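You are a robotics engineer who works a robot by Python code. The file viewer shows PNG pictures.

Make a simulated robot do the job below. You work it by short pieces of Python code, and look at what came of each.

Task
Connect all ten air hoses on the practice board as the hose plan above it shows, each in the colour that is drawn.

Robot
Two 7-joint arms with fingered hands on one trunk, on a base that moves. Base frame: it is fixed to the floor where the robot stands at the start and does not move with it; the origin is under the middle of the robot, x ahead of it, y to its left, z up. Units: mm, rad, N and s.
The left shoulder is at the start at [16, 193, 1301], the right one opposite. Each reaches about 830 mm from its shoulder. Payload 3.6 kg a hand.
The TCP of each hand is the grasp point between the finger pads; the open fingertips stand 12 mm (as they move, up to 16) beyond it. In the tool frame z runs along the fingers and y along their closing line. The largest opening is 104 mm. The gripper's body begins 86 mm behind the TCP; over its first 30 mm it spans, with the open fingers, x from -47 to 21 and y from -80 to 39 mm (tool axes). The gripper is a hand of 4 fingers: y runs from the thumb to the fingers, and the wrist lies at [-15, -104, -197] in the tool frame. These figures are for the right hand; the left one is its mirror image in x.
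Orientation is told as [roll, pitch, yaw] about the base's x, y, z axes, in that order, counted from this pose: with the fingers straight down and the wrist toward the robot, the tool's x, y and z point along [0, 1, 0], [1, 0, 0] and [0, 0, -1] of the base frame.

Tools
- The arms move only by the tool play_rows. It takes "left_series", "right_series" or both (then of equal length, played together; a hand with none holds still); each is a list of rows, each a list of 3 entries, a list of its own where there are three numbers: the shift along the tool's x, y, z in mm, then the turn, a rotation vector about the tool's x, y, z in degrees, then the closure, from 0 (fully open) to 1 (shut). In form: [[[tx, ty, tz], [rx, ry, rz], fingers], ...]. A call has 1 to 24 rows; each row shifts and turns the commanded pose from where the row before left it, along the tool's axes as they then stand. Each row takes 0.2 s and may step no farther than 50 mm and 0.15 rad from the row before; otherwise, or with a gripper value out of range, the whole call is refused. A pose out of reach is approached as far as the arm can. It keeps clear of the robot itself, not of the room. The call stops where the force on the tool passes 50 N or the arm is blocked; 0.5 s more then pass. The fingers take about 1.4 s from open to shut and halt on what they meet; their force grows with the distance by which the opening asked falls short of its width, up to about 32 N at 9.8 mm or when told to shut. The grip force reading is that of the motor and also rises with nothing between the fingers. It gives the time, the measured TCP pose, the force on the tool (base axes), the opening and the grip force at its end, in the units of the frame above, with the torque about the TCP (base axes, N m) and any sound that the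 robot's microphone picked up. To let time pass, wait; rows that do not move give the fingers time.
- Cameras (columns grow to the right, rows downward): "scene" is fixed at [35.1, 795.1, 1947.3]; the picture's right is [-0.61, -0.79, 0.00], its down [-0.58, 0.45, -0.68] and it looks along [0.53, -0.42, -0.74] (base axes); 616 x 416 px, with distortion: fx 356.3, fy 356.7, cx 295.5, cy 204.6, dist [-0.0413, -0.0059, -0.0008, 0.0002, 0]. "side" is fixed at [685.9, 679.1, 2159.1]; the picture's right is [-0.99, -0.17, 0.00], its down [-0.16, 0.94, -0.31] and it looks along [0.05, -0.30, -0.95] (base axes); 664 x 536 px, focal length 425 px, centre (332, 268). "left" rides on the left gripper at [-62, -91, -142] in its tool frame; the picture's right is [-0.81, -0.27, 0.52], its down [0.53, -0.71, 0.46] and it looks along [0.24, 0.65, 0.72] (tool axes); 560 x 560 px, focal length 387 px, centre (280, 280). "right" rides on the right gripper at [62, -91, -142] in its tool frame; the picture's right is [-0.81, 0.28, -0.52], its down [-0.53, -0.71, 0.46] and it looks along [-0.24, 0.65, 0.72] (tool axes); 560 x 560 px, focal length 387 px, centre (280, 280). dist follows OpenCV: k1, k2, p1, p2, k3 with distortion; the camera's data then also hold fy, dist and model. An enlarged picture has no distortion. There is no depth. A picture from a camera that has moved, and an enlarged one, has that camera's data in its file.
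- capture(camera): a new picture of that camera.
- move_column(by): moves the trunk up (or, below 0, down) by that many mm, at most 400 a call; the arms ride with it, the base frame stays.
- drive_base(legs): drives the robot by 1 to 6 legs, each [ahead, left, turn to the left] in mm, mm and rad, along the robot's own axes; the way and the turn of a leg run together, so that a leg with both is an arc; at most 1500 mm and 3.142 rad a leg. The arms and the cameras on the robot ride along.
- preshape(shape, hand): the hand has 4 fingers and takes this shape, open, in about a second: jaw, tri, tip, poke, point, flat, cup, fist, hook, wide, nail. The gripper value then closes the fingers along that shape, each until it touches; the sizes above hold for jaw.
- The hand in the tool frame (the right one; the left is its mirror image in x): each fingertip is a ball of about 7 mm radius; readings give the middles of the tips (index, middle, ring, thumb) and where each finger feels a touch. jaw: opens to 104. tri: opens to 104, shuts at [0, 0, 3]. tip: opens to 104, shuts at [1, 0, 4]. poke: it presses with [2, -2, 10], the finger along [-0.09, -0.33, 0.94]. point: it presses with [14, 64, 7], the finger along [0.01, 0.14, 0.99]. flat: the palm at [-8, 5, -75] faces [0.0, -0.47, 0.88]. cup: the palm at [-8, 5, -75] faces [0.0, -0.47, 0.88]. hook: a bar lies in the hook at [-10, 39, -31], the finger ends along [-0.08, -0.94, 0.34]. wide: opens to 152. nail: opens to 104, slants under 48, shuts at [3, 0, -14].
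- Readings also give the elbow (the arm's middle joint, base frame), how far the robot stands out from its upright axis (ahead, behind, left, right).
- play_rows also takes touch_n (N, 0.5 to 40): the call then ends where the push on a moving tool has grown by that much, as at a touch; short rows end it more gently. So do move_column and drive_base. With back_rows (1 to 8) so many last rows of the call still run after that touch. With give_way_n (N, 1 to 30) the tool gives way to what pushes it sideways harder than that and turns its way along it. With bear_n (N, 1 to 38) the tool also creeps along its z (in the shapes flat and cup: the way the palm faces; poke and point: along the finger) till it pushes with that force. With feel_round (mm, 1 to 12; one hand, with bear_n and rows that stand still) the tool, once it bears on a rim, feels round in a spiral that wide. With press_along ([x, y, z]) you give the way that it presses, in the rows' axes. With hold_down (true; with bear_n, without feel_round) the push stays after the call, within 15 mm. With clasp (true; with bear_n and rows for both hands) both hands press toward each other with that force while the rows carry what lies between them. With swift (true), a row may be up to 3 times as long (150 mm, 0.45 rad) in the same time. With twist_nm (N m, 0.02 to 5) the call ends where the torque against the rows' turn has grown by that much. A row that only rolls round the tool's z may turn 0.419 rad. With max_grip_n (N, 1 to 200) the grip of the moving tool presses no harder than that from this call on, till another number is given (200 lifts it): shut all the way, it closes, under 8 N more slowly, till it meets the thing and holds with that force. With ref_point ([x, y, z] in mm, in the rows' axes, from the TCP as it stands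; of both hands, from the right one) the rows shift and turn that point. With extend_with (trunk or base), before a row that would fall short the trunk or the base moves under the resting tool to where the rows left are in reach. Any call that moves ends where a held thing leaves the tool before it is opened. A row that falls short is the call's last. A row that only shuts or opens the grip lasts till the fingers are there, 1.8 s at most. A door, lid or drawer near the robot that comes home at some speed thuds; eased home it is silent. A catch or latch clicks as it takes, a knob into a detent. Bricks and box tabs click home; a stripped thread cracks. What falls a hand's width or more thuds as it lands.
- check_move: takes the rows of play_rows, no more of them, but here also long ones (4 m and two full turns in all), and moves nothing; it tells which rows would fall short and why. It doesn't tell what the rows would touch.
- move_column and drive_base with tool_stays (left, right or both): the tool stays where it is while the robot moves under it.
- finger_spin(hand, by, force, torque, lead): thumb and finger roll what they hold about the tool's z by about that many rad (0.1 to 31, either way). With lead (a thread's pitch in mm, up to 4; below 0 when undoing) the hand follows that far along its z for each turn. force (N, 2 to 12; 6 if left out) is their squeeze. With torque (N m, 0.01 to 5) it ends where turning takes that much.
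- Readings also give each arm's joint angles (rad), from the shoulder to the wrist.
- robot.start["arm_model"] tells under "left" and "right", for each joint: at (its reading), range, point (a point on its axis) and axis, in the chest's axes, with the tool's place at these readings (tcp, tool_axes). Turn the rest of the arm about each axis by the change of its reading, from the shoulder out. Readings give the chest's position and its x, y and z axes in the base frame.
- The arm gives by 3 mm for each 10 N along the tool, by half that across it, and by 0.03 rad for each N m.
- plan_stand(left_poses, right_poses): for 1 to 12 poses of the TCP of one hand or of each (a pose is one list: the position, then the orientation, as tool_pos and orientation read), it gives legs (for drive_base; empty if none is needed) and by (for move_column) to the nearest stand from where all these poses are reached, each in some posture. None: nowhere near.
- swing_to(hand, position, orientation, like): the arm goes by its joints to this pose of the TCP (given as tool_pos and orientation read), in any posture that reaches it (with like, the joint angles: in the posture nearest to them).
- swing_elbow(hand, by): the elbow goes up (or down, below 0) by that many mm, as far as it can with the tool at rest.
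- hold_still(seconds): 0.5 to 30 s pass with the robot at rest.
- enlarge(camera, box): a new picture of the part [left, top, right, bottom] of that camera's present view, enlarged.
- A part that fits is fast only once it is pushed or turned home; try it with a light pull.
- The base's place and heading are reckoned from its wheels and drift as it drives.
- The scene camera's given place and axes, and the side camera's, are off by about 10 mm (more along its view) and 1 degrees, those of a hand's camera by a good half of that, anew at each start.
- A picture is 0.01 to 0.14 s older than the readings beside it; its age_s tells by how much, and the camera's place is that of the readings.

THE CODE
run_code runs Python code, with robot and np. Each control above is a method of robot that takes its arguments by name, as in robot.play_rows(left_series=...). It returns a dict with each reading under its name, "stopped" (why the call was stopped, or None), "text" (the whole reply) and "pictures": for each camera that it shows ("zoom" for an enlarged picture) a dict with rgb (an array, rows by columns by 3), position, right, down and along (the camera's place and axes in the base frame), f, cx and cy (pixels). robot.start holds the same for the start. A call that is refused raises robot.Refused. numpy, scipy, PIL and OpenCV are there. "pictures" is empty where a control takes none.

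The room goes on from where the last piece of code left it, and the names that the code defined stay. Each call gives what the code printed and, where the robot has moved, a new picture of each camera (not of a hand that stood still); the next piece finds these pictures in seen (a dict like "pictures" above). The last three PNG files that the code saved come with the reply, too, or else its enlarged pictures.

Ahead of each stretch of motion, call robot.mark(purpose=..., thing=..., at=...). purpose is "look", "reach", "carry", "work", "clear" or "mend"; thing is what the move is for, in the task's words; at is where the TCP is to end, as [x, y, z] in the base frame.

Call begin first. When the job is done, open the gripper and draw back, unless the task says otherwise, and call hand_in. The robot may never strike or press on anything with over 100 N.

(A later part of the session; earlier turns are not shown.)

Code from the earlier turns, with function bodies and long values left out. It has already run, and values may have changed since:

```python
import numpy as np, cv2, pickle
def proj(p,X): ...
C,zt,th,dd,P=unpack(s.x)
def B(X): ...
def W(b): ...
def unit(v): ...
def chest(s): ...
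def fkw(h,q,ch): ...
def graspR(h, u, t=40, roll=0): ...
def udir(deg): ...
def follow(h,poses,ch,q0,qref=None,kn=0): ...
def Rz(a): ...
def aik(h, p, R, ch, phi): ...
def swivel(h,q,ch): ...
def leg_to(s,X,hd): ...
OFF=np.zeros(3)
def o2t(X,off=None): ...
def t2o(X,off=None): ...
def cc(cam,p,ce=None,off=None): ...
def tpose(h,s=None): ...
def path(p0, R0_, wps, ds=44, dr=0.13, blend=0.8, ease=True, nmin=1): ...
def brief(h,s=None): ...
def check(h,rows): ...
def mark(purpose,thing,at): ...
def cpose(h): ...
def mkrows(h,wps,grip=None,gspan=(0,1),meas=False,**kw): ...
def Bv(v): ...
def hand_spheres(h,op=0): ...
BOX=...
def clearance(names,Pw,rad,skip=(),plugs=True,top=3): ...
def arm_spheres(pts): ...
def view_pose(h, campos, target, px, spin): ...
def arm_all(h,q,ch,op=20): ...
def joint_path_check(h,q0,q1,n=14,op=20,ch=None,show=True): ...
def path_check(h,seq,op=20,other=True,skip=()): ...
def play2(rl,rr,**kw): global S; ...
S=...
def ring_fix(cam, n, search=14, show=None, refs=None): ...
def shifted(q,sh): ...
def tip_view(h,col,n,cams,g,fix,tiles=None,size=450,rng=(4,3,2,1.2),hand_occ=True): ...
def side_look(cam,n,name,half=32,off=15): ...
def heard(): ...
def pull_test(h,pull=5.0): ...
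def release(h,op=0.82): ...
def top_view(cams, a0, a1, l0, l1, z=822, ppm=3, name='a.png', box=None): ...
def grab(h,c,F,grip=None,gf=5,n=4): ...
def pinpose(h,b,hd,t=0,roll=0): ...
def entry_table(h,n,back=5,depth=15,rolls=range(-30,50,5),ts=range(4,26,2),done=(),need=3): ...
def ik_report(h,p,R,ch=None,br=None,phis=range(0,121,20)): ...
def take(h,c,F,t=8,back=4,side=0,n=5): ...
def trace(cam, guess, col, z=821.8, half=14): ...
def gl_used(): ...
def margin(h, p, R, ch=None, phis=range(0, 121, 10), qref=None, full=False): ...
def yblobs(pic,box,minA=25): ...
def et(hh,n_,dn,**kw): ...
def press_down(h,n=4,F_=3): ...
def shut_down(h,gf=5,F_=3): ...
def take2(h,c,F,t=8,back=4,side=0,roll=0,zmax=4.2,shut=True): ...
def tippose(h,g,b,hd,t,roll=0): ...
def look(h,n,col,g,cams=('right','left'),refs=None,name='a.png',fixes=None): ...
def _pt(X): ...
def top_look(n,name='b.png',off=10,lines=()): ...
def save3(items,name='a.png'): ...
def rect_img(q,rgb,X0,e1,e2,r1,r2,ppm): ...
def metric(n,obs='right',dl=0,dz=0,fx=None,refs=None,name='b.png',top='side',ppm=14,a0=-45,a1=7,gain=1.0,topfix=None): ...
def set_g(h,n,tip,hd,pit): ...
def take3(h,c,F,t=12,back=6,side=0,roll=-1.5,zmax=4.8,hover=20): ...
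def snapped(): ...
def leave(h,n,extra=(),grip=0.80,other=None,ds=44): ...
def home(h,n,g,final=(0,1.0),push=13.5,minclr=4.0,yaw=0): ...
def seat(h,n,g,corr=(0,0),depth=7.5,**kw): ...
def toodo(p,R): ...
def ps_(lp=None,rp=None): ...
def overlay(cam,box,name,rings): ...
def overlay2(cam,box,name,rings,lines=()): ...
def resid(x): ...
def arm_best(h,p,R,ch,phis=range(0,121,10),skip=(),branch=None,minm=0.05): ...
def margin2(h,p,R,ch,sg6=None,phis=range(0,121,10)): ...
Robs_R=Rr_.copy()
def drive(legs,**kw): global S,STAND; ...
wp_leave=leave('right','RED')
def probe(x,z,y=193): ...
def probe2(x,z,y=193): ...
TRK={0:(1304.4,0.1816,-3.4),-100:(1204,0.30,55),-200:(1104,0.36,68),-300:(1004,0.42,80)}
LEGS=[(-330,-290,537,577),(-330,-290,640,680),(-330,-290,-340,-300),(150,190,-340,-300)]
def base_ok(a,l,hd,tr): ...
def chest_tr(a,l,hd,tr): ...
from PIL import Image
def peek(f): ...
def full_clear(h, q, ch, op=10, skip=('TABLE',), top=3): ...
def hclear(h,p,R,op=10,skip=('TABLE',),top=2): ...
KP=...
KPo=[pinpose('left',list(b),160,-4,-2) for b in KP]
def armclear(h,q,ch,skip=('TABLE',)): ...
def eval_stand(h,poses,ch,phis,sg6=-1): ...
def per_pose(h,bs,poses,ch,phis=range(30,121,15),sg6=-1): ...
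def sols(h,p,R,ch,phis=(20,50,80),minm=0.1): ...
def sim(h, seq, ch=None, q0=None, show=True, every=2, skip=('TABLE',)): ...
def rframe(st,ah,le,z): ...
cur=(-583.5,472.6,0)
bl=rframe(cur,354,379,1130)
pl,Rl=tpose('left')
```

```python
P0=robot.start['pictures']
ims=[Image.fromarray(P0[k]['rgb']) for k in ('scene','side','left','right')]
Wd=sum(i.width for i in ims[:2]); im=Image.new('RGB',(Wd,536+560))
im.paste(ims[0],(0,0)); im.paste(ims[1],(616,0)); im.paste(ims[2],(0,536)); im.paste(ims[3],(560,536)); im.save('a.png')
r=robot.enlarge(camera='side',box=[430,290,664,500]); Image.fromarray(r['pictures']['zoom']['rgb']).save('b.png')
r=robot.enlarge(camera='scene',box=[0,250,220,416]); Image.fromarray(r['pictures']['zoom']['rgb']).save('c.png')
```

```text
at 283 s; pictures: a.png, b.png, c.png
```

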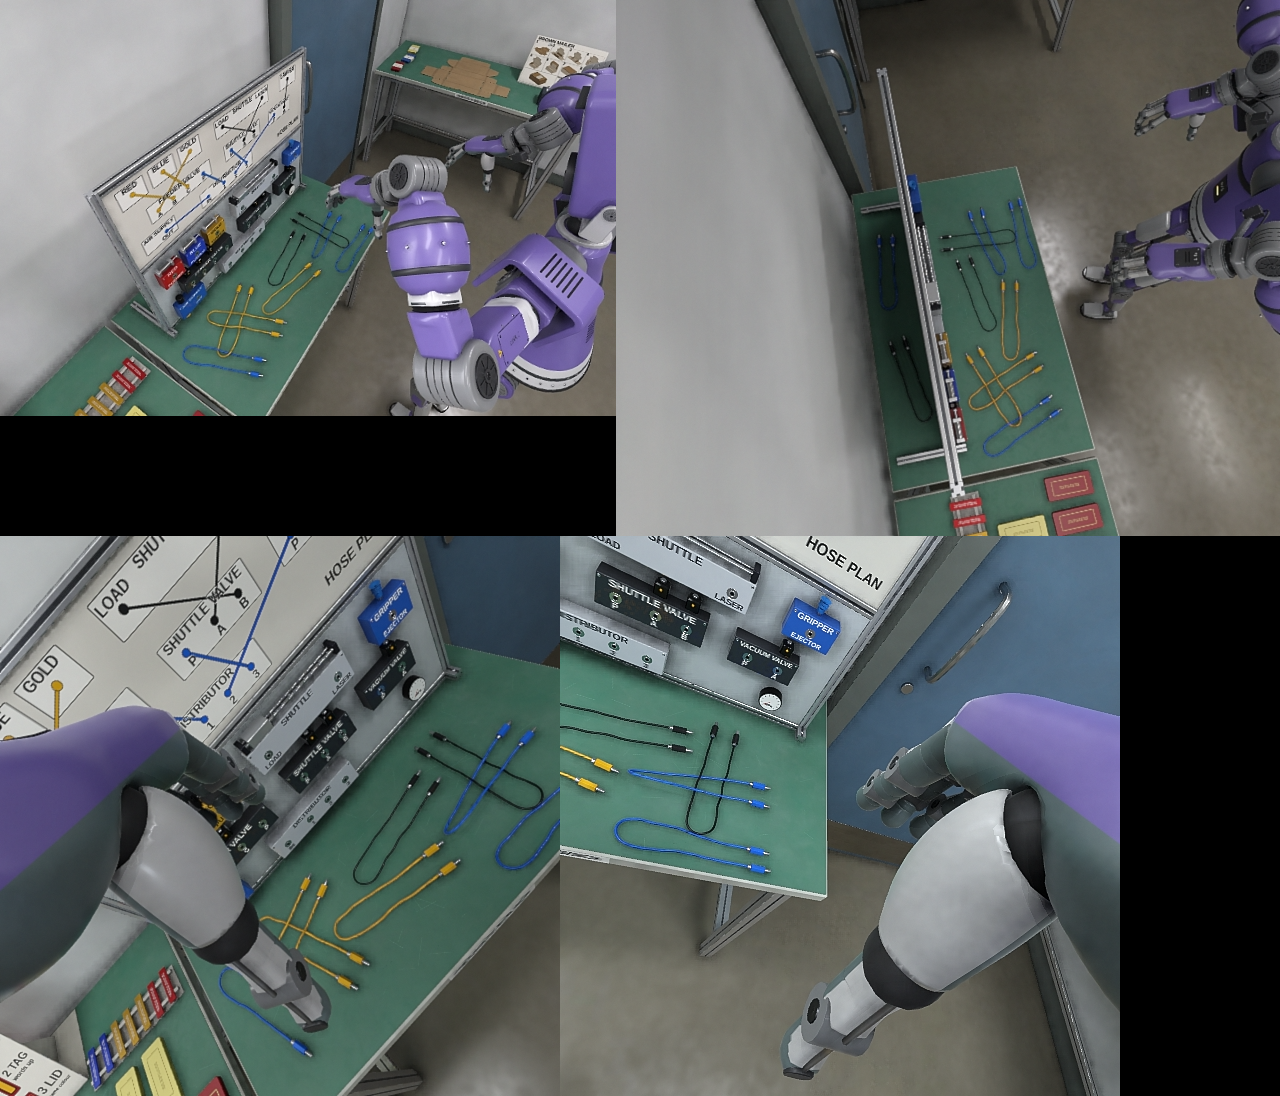

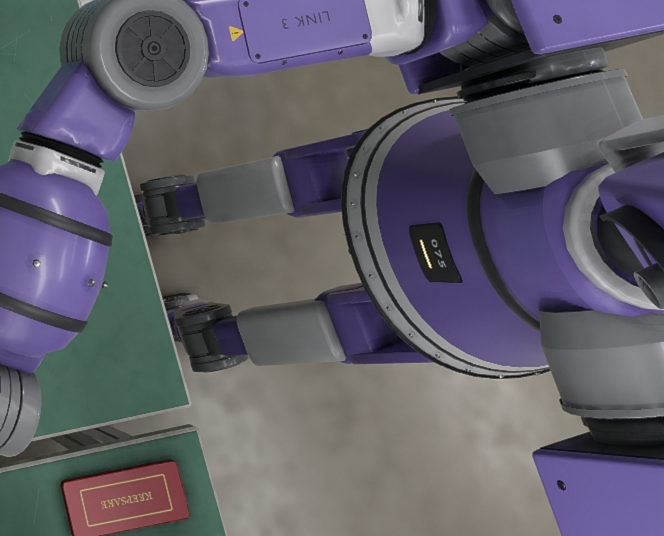

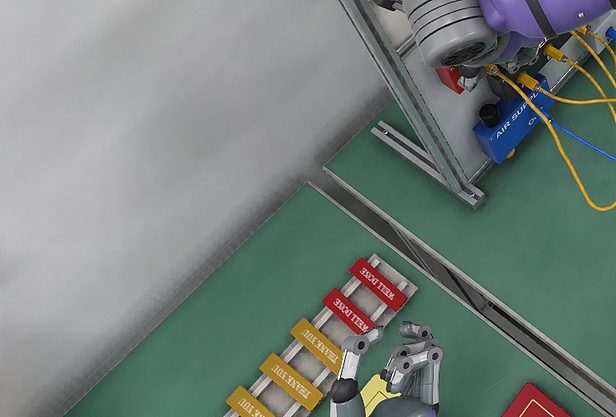

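```python
q=P0['left']
Image.fromarray(q['rgb']).crop((0,400,240,560)).resize((1200,800),Image.LANCZOS).save('a.png')
def onz(q,u,v,z):
    d=np.array(q['along'])+(u-q['cx'])/q['f']*np.array(q['right'])+(v-q['cy'])/q['f']*np.array(q['down'])
    P=np.array(q['position']); return P+d*(z-P[2])/d[2]
print('cam',B(np.array(q['position'])).round())
for u,v in ((25,499),(83,539),(0,500),(60,559),(92,548),(170,432)):
    print((u,v),[B(onz(q,u,v,z)).round().tolist() for z in (820,900,1000,1100)])
```

```text
cam [-512.  196. 1502.]
(25, 499) [[303.0, 1123.0, 820.0], [207.0, 1015.0, 900.0], [88.0, 879.0, 1000.0], [-32.0, 743.0, 1100.0]]
(83, 539) [[54.0, 951.0, 820.0], [-13.0, 863.0, 900.0], [-96.0, 752.0, 1000.0], [-179.0, 641.0, 1100.0]]
(0, 500) [[384.0, 1223.0, 820.0], [279.0, 1103.0, 900.0], [147.0, 952.0, 1000.0], [16.0, 801.0, 1100.0]]
(60, 559) [[65.0, 1029.0, 820.0], [-3.0, 931.0, 900.0], [-87.0, 809.0, 1000.0], [-172.0, 687.0, 1100.0]]
(92, 548) [[17.0, 931.0, 820.0], [-45.0, 845.0, 900.0], [-123.0, 737.0, 1000.0], [-200.0, 629.0, 1100.0]]
(170, 432) [[75.0, 640.0, 820.0], [6.0, 588.0, 900.0], [-80.0, 523.0, 1000.0], [-166.0, 458.0, 1100.0]]
at 283 s; pictures: a.png
```

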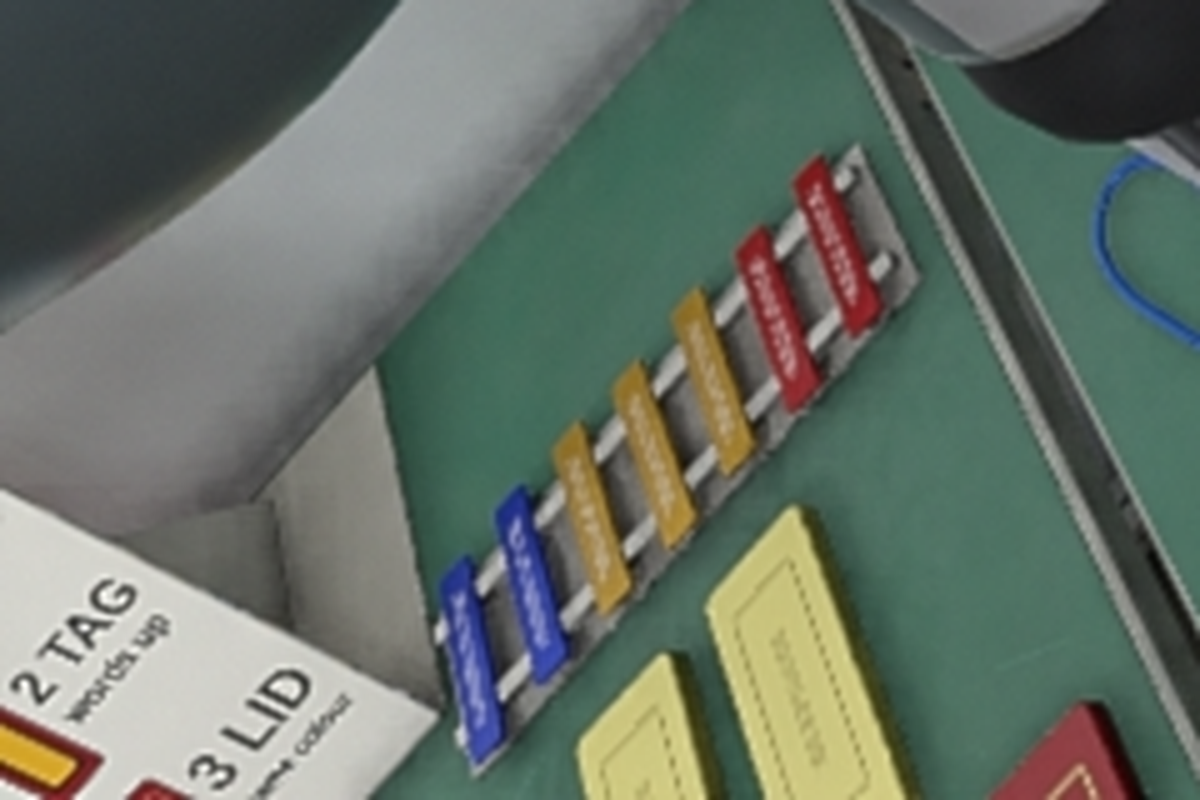

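```python
BOX.pop('SIGN'); BOX['SIGN1']=(35,240,930,1300,820,900); BOX['SIGN2']=(78,240,930,1300,900,1000); BOX['SIGN3']=(132,240,930,1300,1000,1180); BOX['RACK']=(-10,85,635,935,820,850)
TRK[-150]=(1154,0.33,62)
def PP(b,hd=160,t=-4,ro=-2,h='left'): return pinpose(h,list(b),hd,t,ro)
st=(-542,850,-79)
cur=(-583.5,472.6,0)
ent=np.array([-70,625,1080.])
d=ent[:2]-np.array(st[:2]); c,s=np.cos(np.radians(st[2])),np.sin(np.radians(st[2])); ah,le=d@[c,s],d@[-s,c]; print('robot frame',ah,le)
bl=rframe(cur,ah,le,1080); print(bl)
p1,R1=PP(bl,160-st[2])
rows,seq=mkrows('left',[(p1,R1)]); print(len(rows))
qs=sim('left',seq,every=4)
ch0=chest_tr(*st,0); ch1=chest_tr(*st,-150)
p0_,R0_=PP(ent)
seq=path(p0_,R0_,[PP((35,622,1070)),PP((90,590,1055)),PP((111,520,1040))]); print(type(seq),len(seq))
qs2=sim('left',seq,ch0,qs[-1],every=1)
```

```text
robot frame 310.92796209345363 420.3960066275748
[-272.57  893.   1080.  ]
24
   3 [-146.  722. 1056.] [ 0.1   1.07 -0.21  1.68  2.69 -0.93  2.3 ] e 0.0 [(134.4, 'BOXES', 'cam')] el [-552.  934. 1140.]
   7 [-172.  758. 1058.] [-0.39  1.13  0.17  1.94  2.84 -0.62  2.64] e 0.0 [(139.3, 'BOXES', 'cam')] el [-614.  947. 1173.]
   11 [-197.  795. 1060.] [-0.89  1.16  0.62  2.15  2.84 -0.32  2.98] e 1.7 [(172.5, 'BOXES', 'cam')] el [-651.  956. 1226.]
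   15 [-271.  960. 1327.] [-1.13  0.75  1.43  2.49  2.84  0.22  2.98] e 299.3 [(366.6, 'BOXES', 'cam')] el [-768.  896. 1242.]
   19 [-297.  997. 1250.] [0.99 0.19 0.77 2.49 2.84 1.99 1.41] e 305.4 [(178.5, 'BOXES', 'upper')] el [-335.  744. 1101.]
   23 [-270.  896. 1066.] [1.88 0.01 1.78 2.08 1.96 1.89 0.52] e 0.0 [(210.9, 'BOXES', 'th')] el [-255.  696. 1329.]
<class 'list'> 7
   0 [ -46.  623. 1064.] [1.86 0.06 1.79 2.   1.97 1.87 0.54] e 0.0 [(68.1, 'PANEL', 'palm')] el [-244.  577. 1329.]
   1 [  -4.  621. 1060.] [1.85 0.18 1.79 1.82 1.97 1.85 0.6 ] e 0.0 [(47.9, 'PANEL', 'rPIP')] el [-211.  591. 1324.]
   2 [  37.  617. 1055.] [1.83 0.29 1.79 1.63 1.99 1.82 0.68] e 0.0 [(34.4, 'PANEL', 'iPIP')] el [-181.  607. 1318.]
   3 [  73.  600. 1046.] [1.81 0.38 1.81 1.41 2.01 1.75 0.79] e 0.0 [(16.1, 'PANEL', 'iPIP')] el [-157.  624. 1309.]
   4 [  98.  571. 1037.] [1.78 0.44 1.84 1.19 2.03 1.67 0.91] e 0.0 [(19.4, 'PANEL', 'iPIP')] el [-142.  636. 1300.]
   5 [ 110.  532. 1029.] [1.74 0.49 1.87 0.98 2.05 1.58 1.05] e 0.1 [(31.7, 'PANEL', 'palm')] el [-132.  646. 1289.]
   6 [ 114.  518. 1026.] [1.72 0.51 1.88 0.89 2.06 1.54 1.11] e 0.0 [(30.6, 'WALL', 'wrist')] el [-127.  651. 1284.]
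at 283 s; pictures: none, as the robot has not moved
```

```python
def tchest(s=None):
    c,Rc=chest(S if s is None else s); return (o2t(c),Rz(OFF[2])@Rc)
def pickq(h,p,R,ch,ph,sg6=-1):
    o=[(q,m) for q,m in aik(h,p,R,ch,np.radians(ph)) if m>0.02 and np.sign(q[5])==sg6]
    return max(o,key=lambda x:x[1])[0] if o else None
def jwps(h,q0,q1,n=6,ch=None,end=None):
    ch=tchest() if ch is None else ch
    w=[fkw(h,np.array(q0)+(np.array(q1)-np.array(q0))*k/n,ch)[:2] for k in range(1,n+1)]
    if end is not None: w[-1]=end
    return w
ch=tchest()
qL1=pickq('left',p1,R1,ch,45); print(qL1.round(2))
wl=jwps('left',S['left_joint angles'],qL1,5,end=(p1,R1))
rowsL,seqL=mkrows('left',wl); print(len(rowsL))
qs=sim('left',seqL,every=4)
seq=path(p0_,R0_,[PP((35,632,1070)),PP((98,600,1055)),PP((111,520,1040))])
qs2=sim('left',seq,ch0,qs[-1],every=1)
print('lowered'); seq=path(*PP((111,520,890)),[PP((111,426.5,870)),PP((111,426.5,830))])
qs3=sim('left',[PP((111,520,890))]+seq,ch1,qs2[-1],every=1)
print([round(float(np.degrees(swivel('left',q_,c_)))) for q_,c_ in ((qs[-1],ch),(qs2[-1],ch0),(qs3[-1],ch1))])
```

```text
[-0.11  0.83  0.81  2.08  1.37 -1.58 -0.55]
28
   3 [-147.  690. 1071.] [ 0.4   0.95 -0.29  1.51  2.35 -1.24  1.72] e 0.0 [(144.3, 'BOXES', 'iPIP')] el [-500.  912. 1118.]
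   7 [-174.  696. 1082.] [ 0.33  0.98 -0.17  1.59  2.24 -1.25  1.32] e 0.0 [(157.0, 'BOXES', 'palm')] el [-514.  920. 1126.]
   11 [-200.  710. 1084.] [ 0.22  1.03 -0.02  1.7   2.14 -1.24  0.92] e 0.0 [(170.8, 'BOXES', 'palm')] el [-533.  930. 1136.]
   15 [-222.  739. 1074.] [ 0.07  1.07  0.17  1.79  2.01 -1.23  0.53] e 0.0 [(182.2, 'BOXES', 'rPIP')] el [-556.  939. 1150.]
   19 [-239.  783. 1064.] [-0.11  1.08  0.42  1.88  1.85 -1.25  0.17] e 0.0 [(197.8, 'BOXES', 'rPIP')] el [-581.  944. 1159.]
   23 [-256.  840. 1061.] [-0.26  1.04  0.67  1.99  1.65 -1.31 -0.19] e 0.0 [(206.4, 'BOXES', 'th')] el [-608.  940. 1158.]
   27 [-270.  896. 1066.] [-0.36  0.97  0.86  2.08  1.48 -1.36 -0.51] e 0.0 [(210.9, 'BOXES', 'th')] el [-633.  932. 1152.]
   0 [ -48.  624. 1064.] [-0.35  0.97  0.86  2.01  1.49 -1.36 -0.57] e 0.0 [(70.8, 'PANEL', 'palm')] el [ -97.  985. 1156.]
   1 [ -10.  627. 1060.] [-0.33  1.01  0.86  1.86  1.53 -1.36 -0.69] e 0.0 [(54.9, 'PANEL', 'rPIP')] el [ -90.  978. 1162.]
   2 [  27.  628. 1056.] [-0.3   1.06  0.83  1.69  1.58 -1.36 -0.81] e 0.0 [(47.5, 'PANEL', 'iPIP')] el [ -81.  968. 1172.]
   3 [  62.  618. 1050.] [-0.22  1.14  0.72  1.5   1.63 -1.33 -0.92] e 0.1 [(34.1, 'PANEL', 'iPIP')] el [ -68.  950. 1188.]
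   4 [  92.  599. 1042.] [-0.07  1.25  0.48  1.3   1.74 -1.25 -1.03] e 0.0 [(24.8, 'PANEL', 'iPIP')] el [ -54.  924. 1212.]
   5 [ 106.  568. 1035.] [ 0.32  1.33  0.01  1.13  1.85 -1.18 -1.1 ] e 0.0 [(27.8, 'PANEL', 'iPIP')] el [ -45.  890. 1230.]
   6 [ 112.  531. 1028.] [ 0.72  1.21 -0.25  0.96  1.71 -1.24 -1.13] e 0.0 [(32.7, 'WALL', 'wrist')] el [ -50.  843. 1215.]
   7 [ 114.  518. 1026.] [ 0.82  1.16 -0.3   0.89  1.65 -1.27 -1.15] e 0.0 [(30.6, 'WALL', 'wrist')] el [ -53.  825. 1212.]
lowered
   0 [114. 518. 876.] [ 0.18  1.43  0.09  1.18  2.04 -1.05 -1.15] e 0.1 [(30.4, 'WALL', 'wrist')] el [ -29.  844. 1103.]
   1 [114. 501. 872.] [ 0.51  1.4  -0.21  1.14  2.   -1.06 -1.13] e 0.0 [(30.5, 'WALL', 'wrist')] el [ -29.  828. 1096.]
   2 [114. 467. 865.] [ 0.81  1.25 -0.31  1.02  1.78 -1.17 -1.1 ] e 0.0 [(30.6, 'WALL', 'wrist')] el [ -36.  790. 1065.]
   3 [114. 436. 854.] [ 1.    1.13 -0.38  0.88  1.66 -1.21 -1.13] e 0.1 [(22.4, 'PANEL', 'fore')] el [ -44.  752. 1053.]
   4 [114. 425. 828.] [ 1.05  1.06 -0.4   0.77  1.63 -1.19 -1.2 ] e 0.1 [(10.5, 'PANEL', 'fore')] el [ -52.  732. 1043.]
   5 [114. 425. 816.] [ 1.05  1.04 -0.41  0.73  1.63 -1.17 -1.23] e 0.0 [(8.8, 'PANEL', 'fore')] el [ -55.  728. 1039.]
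[59, 62, 62]
at 283 s; pictures: none, as the robot has not moved
```

```python
import cv2
def overlay_arm(cam,h,box,name,q=None,ch=None,hand=True):
    r=robot.enlarge(camera=cam,box=box); pz=r['pictures']['zoom']; qq=cc(cam,pz)
    sc=2; im=cv2.resize(pz['rgb'],None,fx=sc,fy=sc,interpolation=cv2.INTER_CUBIC).copy()
    q=np.array(S[h+'_joint angles']) if q is None else q; ch=tchest() if ch is None else ch
    p,R,pts,_=fkw(h,q,ch); nm,A,rr=hand_spheres(h,10); n2,P2,r2=arm_spheres(pts)
    for n_,P,r_ in zip(list(nm)+list(n2),np.r_[p+A@R.T,P2],np.r_[rr,r2]):
        if n_ in ('fore','wrist','upper','flange','cam'):
            uv=np.array(proj(qq,P)).ravel()[:2]; dep=(P-np.array(qq['position']))@np.array(qq['along'])
            cv2.circle(im,tuple(int(x) for x in uv*sc),int(r_*qq['f']/dep*sc),(255,255,0) if n_!='wrist' else (255,0,0),1,cv2.LINE_AA)
    Image.fromarray(im).save(name)
overlay_arm('side','right',[320,270,520,490],'a.png')
overlay_arm('scene','right',[110,160,330,320],'b.png')
pts=fkw('right',np.array(S['right_joint angles']),tchest())[2]; n2,P2,r2=arm_spheres(pts); print(list(zip(n2,r2)))
```

```text
[('upper', np.int64(75)), ('upper', np.int64(75)), ('upper', np.int64(62)), ('upper', np.int64(62)), ('upper', np.int64(62)), ('upper', np.int64(62)), ('upper', np.int64(62)), ('fore', np.int64(52)), ('fore', np.int64(52)), ('fore', np.int64(62)), ('fore', np.int64(62)), ('fore', np.int64(62)), ('fore', np.int64(62))]
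at 283 s; pictures: a.png, b.png
```

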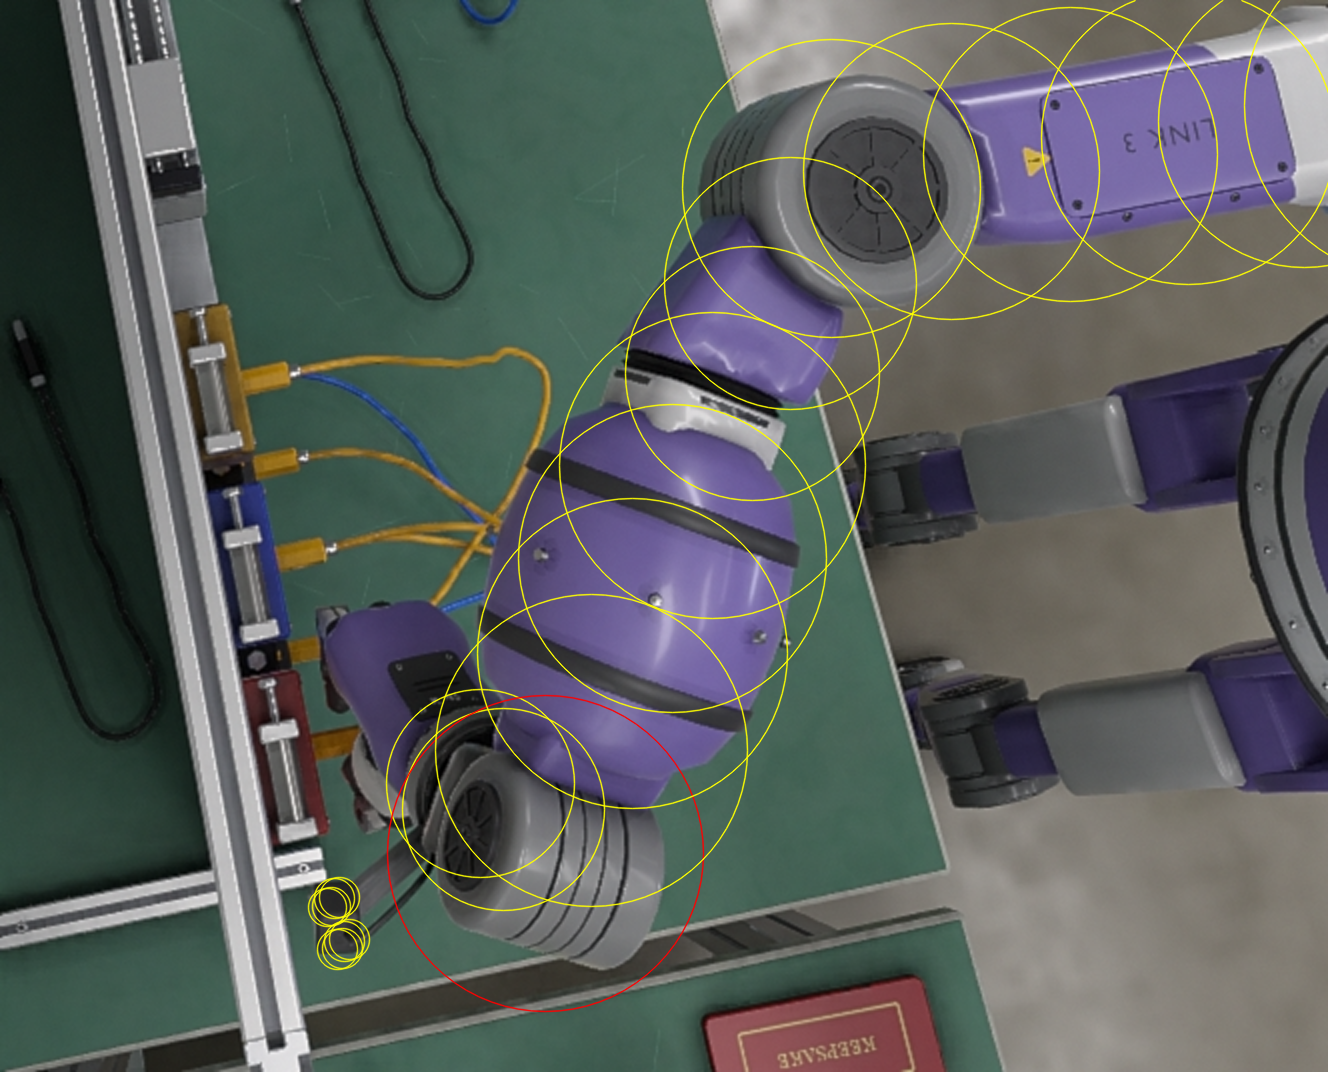

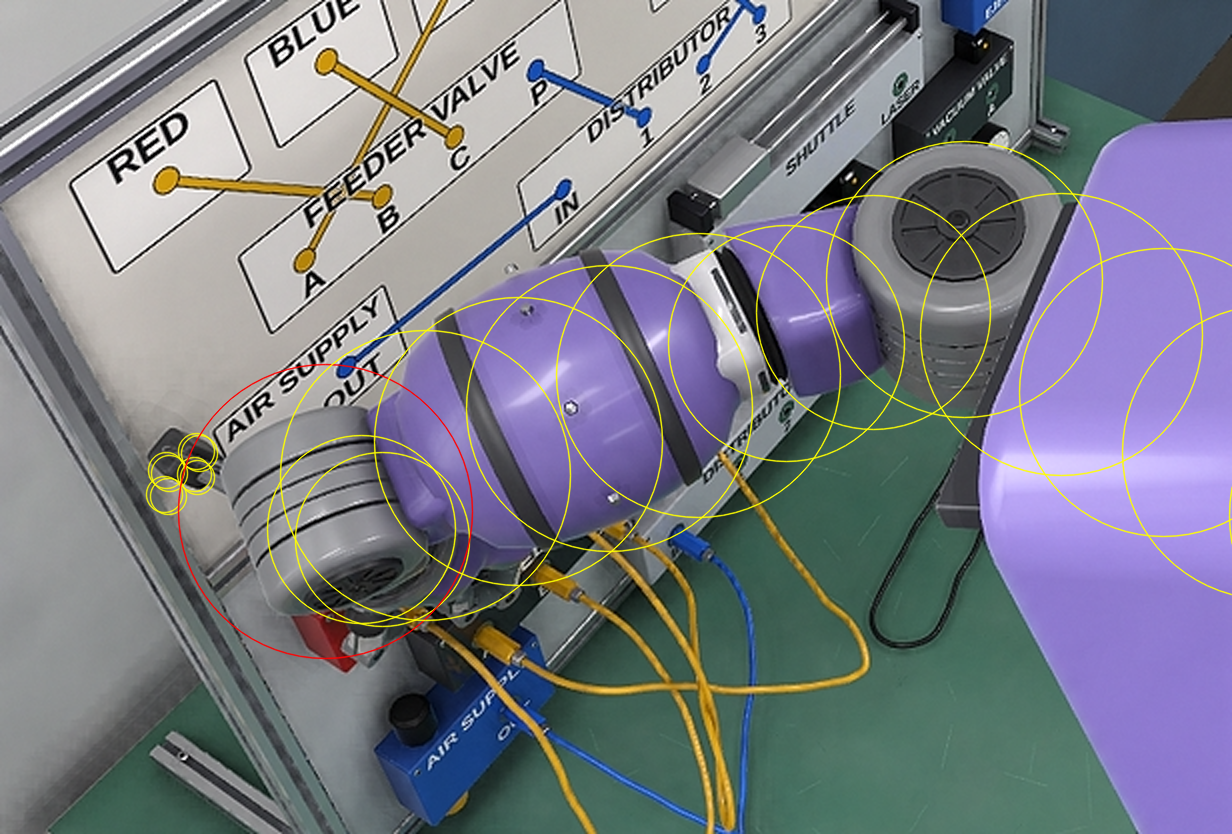

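```python
def arm_fine(h,q,ch):
    p,R,pts,axs=fkw(h,q,ch)
    wr=pts[5]; ax=np.array(axs[4]); 
    if ax@(pts[3]-wr)<0: ax=-ax
    P=[wr+ax*s for s in (0,55,80,112,146,180,220,255)]; r=[54,46,58,63,59,44,46,46]; nm=['wrist']+['fore']*7
    P.append(pts[3]); r.append(62); nm.append('elbow')
    for k in np.linspace(0,0.8,5): P.append(pts[1]+(pts[3]-pts[1])*k); r.append(70 if k<0.3 else 60); nm.append('upper')
    return p,R,nm,np.array(P),np.array(r,float)
def full_clear(h,q,ch,op=10,skip=('TABLE',),top=3):
    p,R,n2,P2,r2=arm_fine(h,q,ch)
    nm,A,r=hand_spheres(h,op); k=[i for i,n in enumerate(nm) if n!='wrist']
    return clearance([nm[i] for i in k]+n2,np.r_[p+A[k]@R.T,P2],np.r_[r[k],r2],skip=skip,top=top)
for tr in (-150,-200,-300):
  for stn in ((-542,850,-79),(-542,850,-72)):
    for ph in (45,65,85):
        best=None
        for hd,pt in ((160,(111,426.5)),(150,(116,423.5)),(170,(108,427.3))):
          for t in (-12,-8,-4,0,4,8):
            for ro in (-6,-3,0):
                p,R=PP((pt[0],pt[1],828),hd,t,ro); ch_=chest_tr(*stn,tr); q=pickq('left',p,R,ch_,ph)
                if q is None: continue
                c=full_clear('left',q,ch_,top=2)
                if best is None or c[0][0]>best[0][0][0]: best=(c,hd,t,ro,round(q[3],2),round(q[1],2))
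        print(tr,stn[2],ph,best)
```

```text
-150 -79 45 ([(24.0, 'PANEL', 'fore'), (27.1, 'FOOTL', 'thb')], 150, -12, -6, np.float64(0.7), np.float64(0.94))
-150 -79 65 ([(27.1, 'FOOTL', 'thb'), (30.0, 'PANEL', 'fore')], 150, -12, -6, np.float64(0.7), np.float64(1.05))
-150 -79 85 ([(27.1, 'FOOTL', 'thb'), (32.4, 'WALL', 'wrist')], 150, -12, -6, np.float64(0.7), np.float64(1.14))
-150 -72 45 ([(23.4, 'PANEL', 'fore'), (24.0, 'FOOTL', 'thb')], 160, -4, -6, np.float64(0.6), np.float64(0.82))
-150 -72 65 ([(27.1, 'FOOTL', 'thb'), (28.3, 'PANEL', 'fore')], 150, -12, -6, np.float64(0.56), np.float64(0.89))
-150 -72 85 ([(27.1, 'FOOTL', 'thb'), (30.7, 'PANEL', 'fore')], 150, -12, -6, np.float64(0.56), np.float64(0.95))
-200 -79 45 ([(27.1, 'FOOTL', 'thb'), (28.2, 'PANEL', 'fore')], 150, -12, -6, np.float64(0.87), np.float64(1.0))
-200 -79 65 ([(28.2, 'PANEL', 'fore'), (30.6, 'FOOTL', 'thb')], 150, -12, -3, np.float64(0.88), np.float64(1.14))
-200 -79 85 ([(30.7, 'FOOTL', 'thb'), (31.8, 'PANEL', 'fore')], 150, -12, -3, np.float64(0.88), np.float64(1.25))
-200 -72 45 ([(27.1, 'FOOTL', 'thb'), (29.0, 'PANEL', 'fore')], 150, -12, -6, np.float64(0.77), np.float64(0.88))
-200 -72 65 ([(28.2, 'PANEL', 'fore'), (30.7, 'FOOTL', 'thb')], 150, -12, -3, np.float64(0.79), np.float64(0.99))
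-200 -72 85 ([(30.7, 'FOOTL', 'thb'), (31.3, 'PANEL', 'fore')], 150, -12, -3, np.float64(0.79), np.float64(1.06))
-300 -79 45 ([(14.7, 'WALL', 'wrist'), (18.9, 'PANEL', 'fore')], 150, -4, -3, np.float64(0.76), np.float64(1.1))
-300 -79 65 ([(30.6, 'FOOTL', 'thb'), (31.9, 'PANEL', 'iPIP')], 150, -12, -3, np.float64(1.01), np.float64(1.28))
-300 -79 85 ([(30.7, 'FOOTL', 'thb'), (31.9, 'PANEL', 'iPIP')], 150, -12, -3, np.float64(1.01), np.float64(1.38))
-300 -72 45 ([(21.3, 'BOXES', 'elbow'), (21.5, 'PANEL', 'fore')], 170, 8, 0, np.float64(0.78), np.float64(0.95))
-300 -72 65 ([(30.7, 'FOOTL', 'thb'), (31.9, 'PANEL', 'iPIP')], 150, -12, -3, np.float64(0.95), np.float64(1.11))
-300 -72 85 ([(30.7, 'FOOTL', 'thb'), (31.9, 'PANEL', 'iPIP')], 150, -12, -3, np.float64(0.95), np.float64(1.18))
at 283 s; pictures: none, as the robot has not moved
```

```python
st=(-544,850,-79); GK=dict(hd=150,t=-12,ro=-3)
def PK(b): return PP(b,150,-12,-3)
ent=np.array([-70,630,1090.])
d=ent[:2]-np.array(st[:2]); c,s=np.cos(np.radians(st[2])),np.sin(np.radians(st[2])); ah,le=d@[c,s],d@[-s,c]
bl=rframe(cur,ah,le,ent[2]); p1,R1=PP(bl,150-st[2],-12,-3)
ch=tchest(); qL1=pickq('left',p1,R1,ch,55); print(bl,qL1.round(2))
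wl=jwps('left',S['left_joint angles'],qL1,5,end=(p1,R1))
rowsL,seqL=mkrows('left',wl,grip=0.8); print(len(rowsL))
qsL=sim('left',seqL,every=9)
pr,Rr=cpose('right')
Rpk=graspR('right',udir(0),12,0)
br=rframe(cur,340,-270,1190)
wr_=list(wp_leave)+[(W([-150,420,1170]),wp_leave[-1][1]),(W(br),Rpk)]
rowsR,seqR=mkrows('right',wr_); print(len(rowsR))
qsR=sim('right',seqR,every=2)
print(check('left',rowsL[:24]),check('right',rowsR))
```

```text
[-277.1   895.91 1090.  ] [-0.33  0.92  0.91  2.1   1.5  -1.41 -0.74]
30
   8 [-182.  709. 1080.] [ 0.24  1.   -0.1   1.62  2.24 -1.22  1.2 ] e 0.0 [(155.0, 'BOXES', 'palm')] el [-528.  924. 1128.]
   17 [-236.  762. 1069.] [-0.09  1.03  0.36  1.84  1.96 -1.22  0.32] e 0.0 [(187.5, 'BOXES', 'rPIP')] el [-582.  936. 1145.]
   26 [-266.  868. 1070.] [-0.31  0.98  0.81  2.04  1.6  -1.36 -0.49] e 0.0 [(214.2, 'BOXES', 'th')] el [-625.  933. 1150.]
   29 [-273.  900. 1076.] [-0.36  0.94  0.92  2.1   1.51 -1.38 -0.74] e 0.1 [(220.6, 'BOXES', 'th')] el [-638.  928. 1146.]
11
   1 [ -69.  452. 1101.] [ 1.91  0.24 -1.72  1.5  -1.77  1.73 -0.4 ] e 0.0 [(38.0, 'plugRED', 'i')] el [-256.  232. 1337.]
   3 [-129.  430. 1153.] [ 2.01  0.38 -1.65  1.8  -1.66  1.83 -0.3 ] e 0.0 [(118.3, 'BLUE', 'iPIP')] el [-271.  190. 1368.]
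   5 [-172.  369. 1175.] [ 2.07  0.55 -1.64  2.03 -1.59  1.93 -0.21] e 0.0 [(163.0, 'plugBLUE', 'iDIP')] el [-294.  141. 1381.]
   7 [-205.  293. 1182.] [ 2.18  0.74 -1.72  2.21 -1.55  1.99 -0.19] e 0.1 [(196.2, 'PANEL', 'cam')] el [-332.   90. 1394.]
   9 [-238.  216. 1189.] [ 2.4   0.93 -1.95  2.36 -1.54  1.99 -0.23] e 0.1 [(223.9, 'PANEL', 'cam')] el [-388.   45. 1413.]
   10 [-243.  203. 1190.] [ 2.46  0.96 -2.01  2.38 -1.55  1.99 -0.24] e 0.1 [(228.7, 'PANEL', 'cam')] el [-400.   38. 1416.]
(True, 'every row is in reach\nleft fingertips at the last pose, as now bent (base frame): [[287.0, 981.0, 1077.0], [265.0, 1006.0, 1100.0], [262.0, 1024.0, 1102.0], [255.0, 982.0, 1075.0]]') (True, 'every row is in reach\nright fingertips at the last pose, as now bent (base frame): [[510.0, 384.0, 1204.0], [485.0, 397.0, 1235.0], [468.0, 394.0, 1239.0], [497.0, 417.0, 1205.0]]')
at 283 s; pictures: scene, side
```

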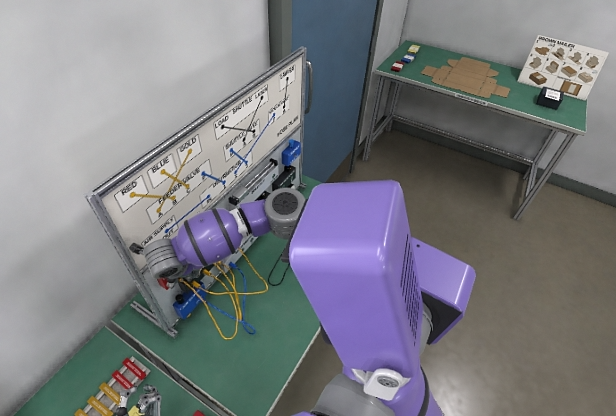

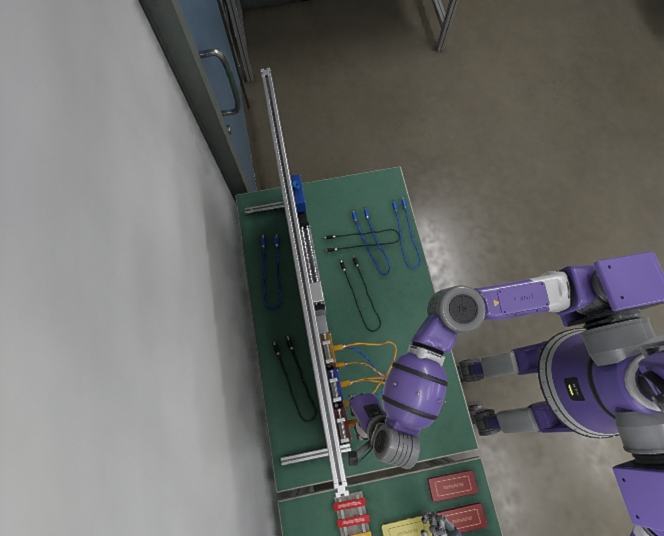

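```python
wr_=list(wp_leave)+[(W([-175,400,1170]),wp_leave[-1][1])]
rowsR,seqR=mkrows('right',wr_); qsR=sim('right',seqR,every=3)
pk,Rk=pinpose('right',list(rframe(cur,380,-270,1160)),45,25,0)
qpk=pickq('right',pk,Rk,ch,30); print(qpk.round(2))
_,_,nL,PL_,rL=arm_fine('left',qsL[-1],ch)
for k in np.linspace(0,1,11):
    q=qsR[-1]+(qpk-qsR[-1])*k; p,R,n2,P2,r2=arm_fine('right',q,ch)
    print('%.1f'%k,B(p).round(),full_clear('right',q,ch,top=1),'dist to line %.0f'%np.linalg.norm(np.cross(p-seqR[-1][0],unit(pk-seqR[-1][0]))))
```

```text
2 [ -99.  442. 1124.] [ 1.95  0.32 -1.69  1.66 -1.73  1.77 -0.36] e 0.0 [(76.2, 'plugRED', 'i')] el [-262.  209. 1351.]
   5 [-175.  400. 1170.] [ 2.05  0.5  -1.61  2.02 -1.58  1.88 -0.2 ] e 0.0 [(159.9, 'plugBLUE', 'iDIP')] el [-287.  154. 1378.]
Traceback (most recent call last):
  File "code232", line 5, in <module>
    qpk=pickq('right',pk,Rk,ch,30); print(qpk.round(2))
                                          ^^^^^^^^^
AttributeError: 'NoneType' object has no attribute 'round'
at 283 s; pictures: none, as the robot has not moved
```

```python
for (ahh,lee,zz,hdd,tt) in ((380,-270,1100,45,25),(380,-270,1100,80,10),(420,-270,1120,90,0),(350,-250,1050,60,20)):
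    pk,Rk=pinpose('right',list(rframe(cur,ahh,lee,zz)),hdd,tt,0)
    print((ahh,lee,zz,hdd,tt)); sols('right',pk,Rk,ch,phis=(30,60))
```

```text
(380, -270, 1100, 45, 25)
(380, -270, 1100, 80, 10)
     30 [ 0.39  0.6   0.2   2.41  0.69 -1.89  0.59] 0.1 (296.5, 'SHUT', 'fore')
     30 [ 0.39  0.6   0.2   2.41 -2.45  1.89 -2.55] 0.1 (296.5, 'SHUT', 'fore')
     60 [ 0.31  1.06  0.03  2.41  0.89 -1.53  0.94] 0.1 (305.9, 'SHUT', 'fore')
     60 [ 0.31  1.06  0.03  2.41 -2.25  1.53 -2.2 ] 0.1 (305.9, 'SHUT', 'fore')
(420, -270, 1120, 90, 0)
     60 [ 0.71  1.06 -0.29  2.26  0.91 -1.6   0.73] 0.25 (259.5, 'PANEL', 'fore')
     60 [ 0.71  1.06 -0.29  2.26 -2.23  1.6  -2.42] 0.25 (259.5, 'PANEL', 'fore')
(350, -250, 1050, 60, 20)
at 283 s; pictures: none, as the robot has not moved
```

```python
wr_=list(wp_leave)+[(W([-205,365,1160]),wp_leave[-1][1])]
rowsR,seqR=mkrows('right',wr_)
rowsL,seqL=mkrows('left',wl,grip=0.78,dr=0.145); print(len(rowsL),len(rowsR))
mark('clear','yellow hose at RED',seqR[-1][0])
play2(rowsL,rowsR)
brief('left');brief('right'); print(S['left_joint angles'],S['right_joint angles'],B(np.array(S['left_elbow'])).round(),S['stands out'])
```

```text
27 7
left t 288.7 tcp [-272.88  899.25 1075.6 ] F(a,l,z) [-0.02  0.22 -0.3 ] w 22.3 gf 0.1 tips [-3.6, 19.2, -13.6] [-2.9, -19.2, -15.0] q [-0.34  0.93  0.91  2.1   1.5  -1.39 -0.74] el [-640.  927. 1142.] stopped: None
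   | left joints allow a turn about the tool's z of: [2.967, -1.222] | right joints allow a turn about the tool's z of: [3.665, -0.873] | stops so far: 1
right t 288.7 tcp [-203.47  366.22 1162.4 ] F(a,l,z) [-0.67 -0.07 -0.7 ] w 19.5 gf 0.1 tips [3.7, 16.9, -13.6] [3.4, -17.5, -14.4] q [ 2.19  0.63 -1.76  2.19 -1.52  1.77 -0.17] el [-313.  118. 1400.] stopped: None
   | left joints allow a turn about the tool's z of: [2.967, -1.222] | right joints allow a turn about the tool's z of: [3.665, -0.873] | stops so far: 1
[-0.339, 0.929, 0.909, 2.105, 1.504, -1.386, -0.737] [2.189, 0.627, -1.759, 2.185, -1.524, 1.766, -0.173] [-643.  926. 1142.] [408.0, 260.0, 556.0, 418.0]
at 289 s; pictures: scene, right, left, side
```

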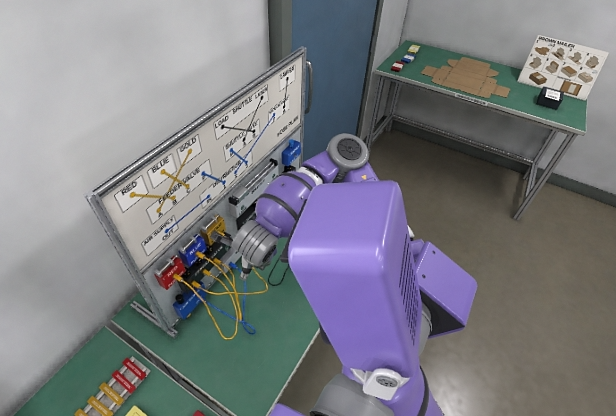

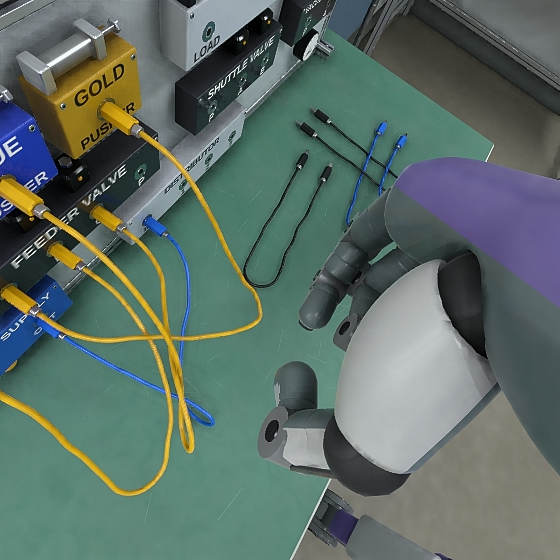

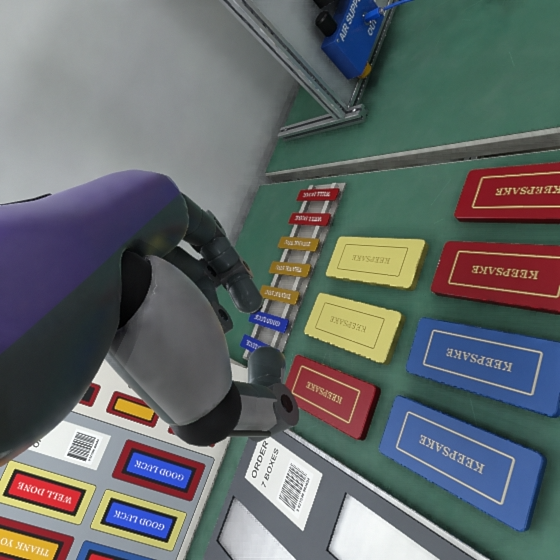

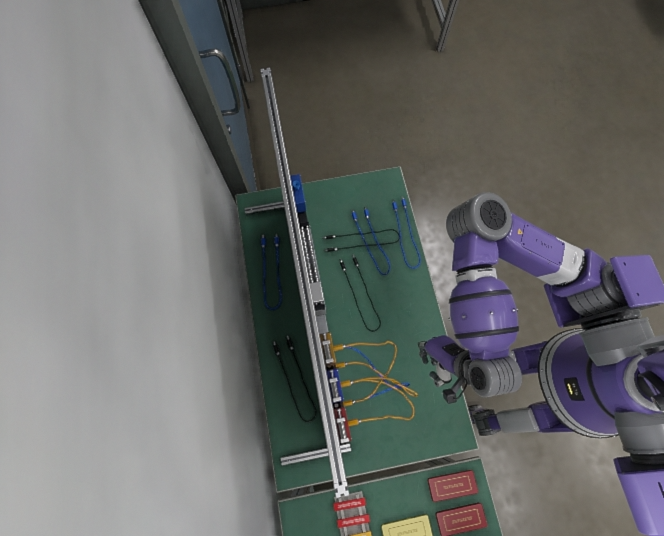

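```python
def legs_for(stands):
    s=dict(S); legs=[]
    for a,l,hd in stands:
        X=t2o(W([a,l,0])); h_=th+np.radians(hd)-OFF[2]
        legs.append([float(x) for x in leg_to(s,X[:2],h_)])
        s={'robot x, y, heading':[X[0],X[1],h_]}
    return legs
def base_now():
    x,y,h_=S['robot x, y, heading']; b=B(o2t(np.array([x,y,0.]))); return round(b[0],1),round(b[1],1),round(float(np.degrees(h_+OFF[2]-th)),2)
print(base_now(),th)
stands=[(-612,560,-15),(-608,745,-55),(-544,850,-79)]
lg=legs_for(stands); print(np.round(lg,2))
# trace the arcs
a,l,hd=base_now(); hd=np.radians(hd); mn=999
for f_,s_,t_ in lg:
    for k in range(20):
        hd+=t_/40; a+=(f_*np.cos(hd)-s_*np.sin(hd))/20; l+=(f_*np.sin(hd)+s_*np.cos(hd))/20; hd+=t_/40
        dmin=min(np.hypot(a-np.clip(a,a0,a1),l-np.clip(l,l0,l1)) for a0,a1,l0,l1 in LEGS); mn=min(mn,dmin)
    print(round(a),round(l),round(np.degrees(hd)),round(mn)); mn=999
```

```text
(np.float64(-583.5), np.float64(472.6), 0.18) 0.3481656975402094
[[ -39.67   83.24   -0.26]
 [-104.95  157.01   -0.7 ]
 [ -72.17  100.67   -0.42]]
-612 560 -15 262
-608 745 -55 285
-544 850 -79 273
at 289 s; pictures: none, as the robot has not moved
```

```python
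lg=legs_for([(-616,550,-14),(-608,745,-55),(-544,850,-79)])
mark('reach','black hose behind the board',W(ent))
drive(lg); print(base_now()); brief('left'); brief('right'); print(S['stands out'])
```

```text
stopped None [-4.9, 905.1, -1.017]
(np.float64(-544.0), np.float64(853.5), -78.6)
left t 293.2 tcp [ -66.51  630.5  1076.4 ] F(a,l,z) [0.54 0.87 0.4 ] w 22.7 gf 0.0 tips [-3.6, 19.2, -13.6] [-2.9, -19.2, -15.0] q [-0.34  0.93  0.91  2.1   1.5  -1.39 -0.73] el [-108.  990. 1144.] stopped: None
   | stops so far: 1
right t 293.2 tcp [-576.79  460.73 1161.5 ] F(a,l,z) [0.05 0.41 0.2 ] w 19.5 gf 0.0 tips [3.7, 16.9, -13.6] [3.4, -17.5, -14.4] q [ 2.19  0.63 -1.76  2.19 -1.52  1.77 -0.17] el [-839.  525. 1403.] stopped: None
   | stops so far: 1
[409.0, 260.0, 556.0, 419.0]
at 293 s; pictures: scene, right, left, side
```

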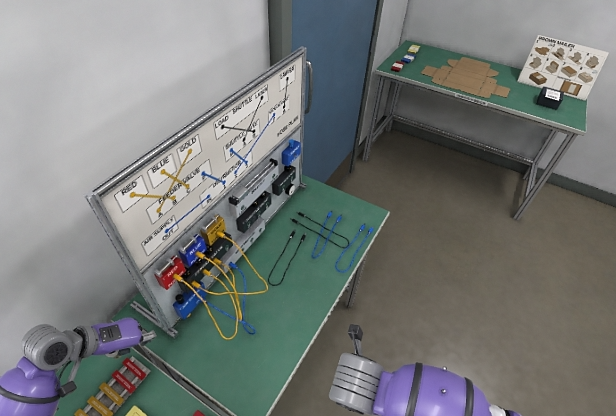

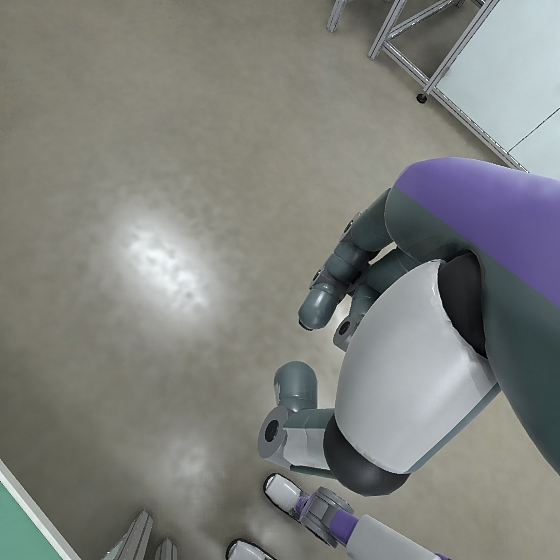

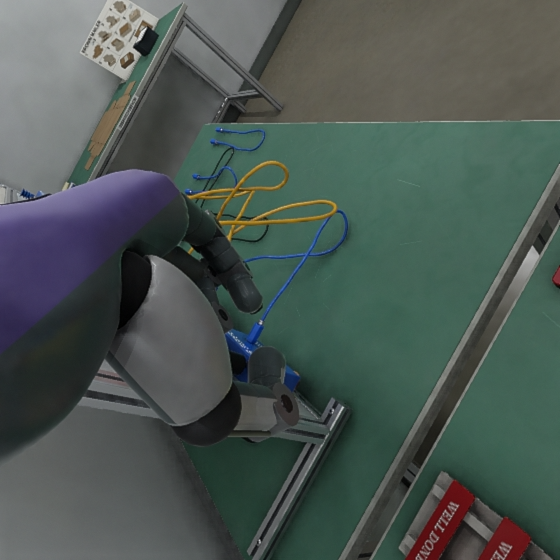

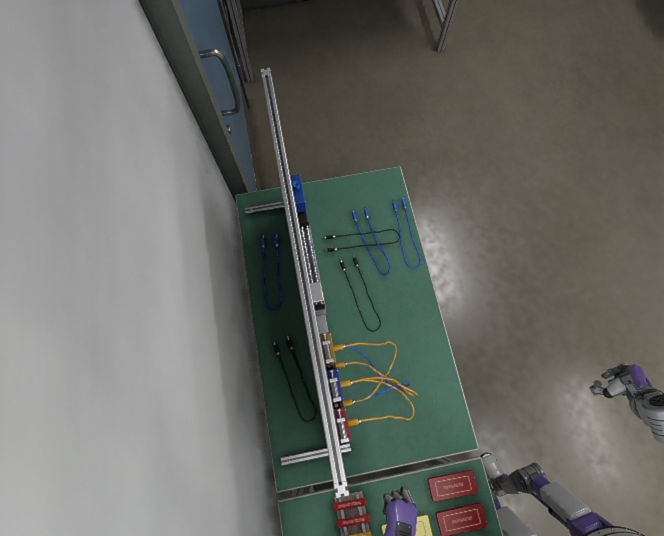

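```python
top_view(['side'],-400,240,250,760,z=820,ppm=2,name='a.png')
top_view(['left'],-400,240,250,760,z=820,ppm=2,name='b.png')
print(OFF, o2t(np.array([0,0,0.])), o2t(np.array([1000,0,0.])))
```

```text
[-1.57 -1.37 -0.01] [-3.57  1.99  0.  ] [996.41  -4.72   0.  ]
at 293 s; pictures: a.png, b.png
```

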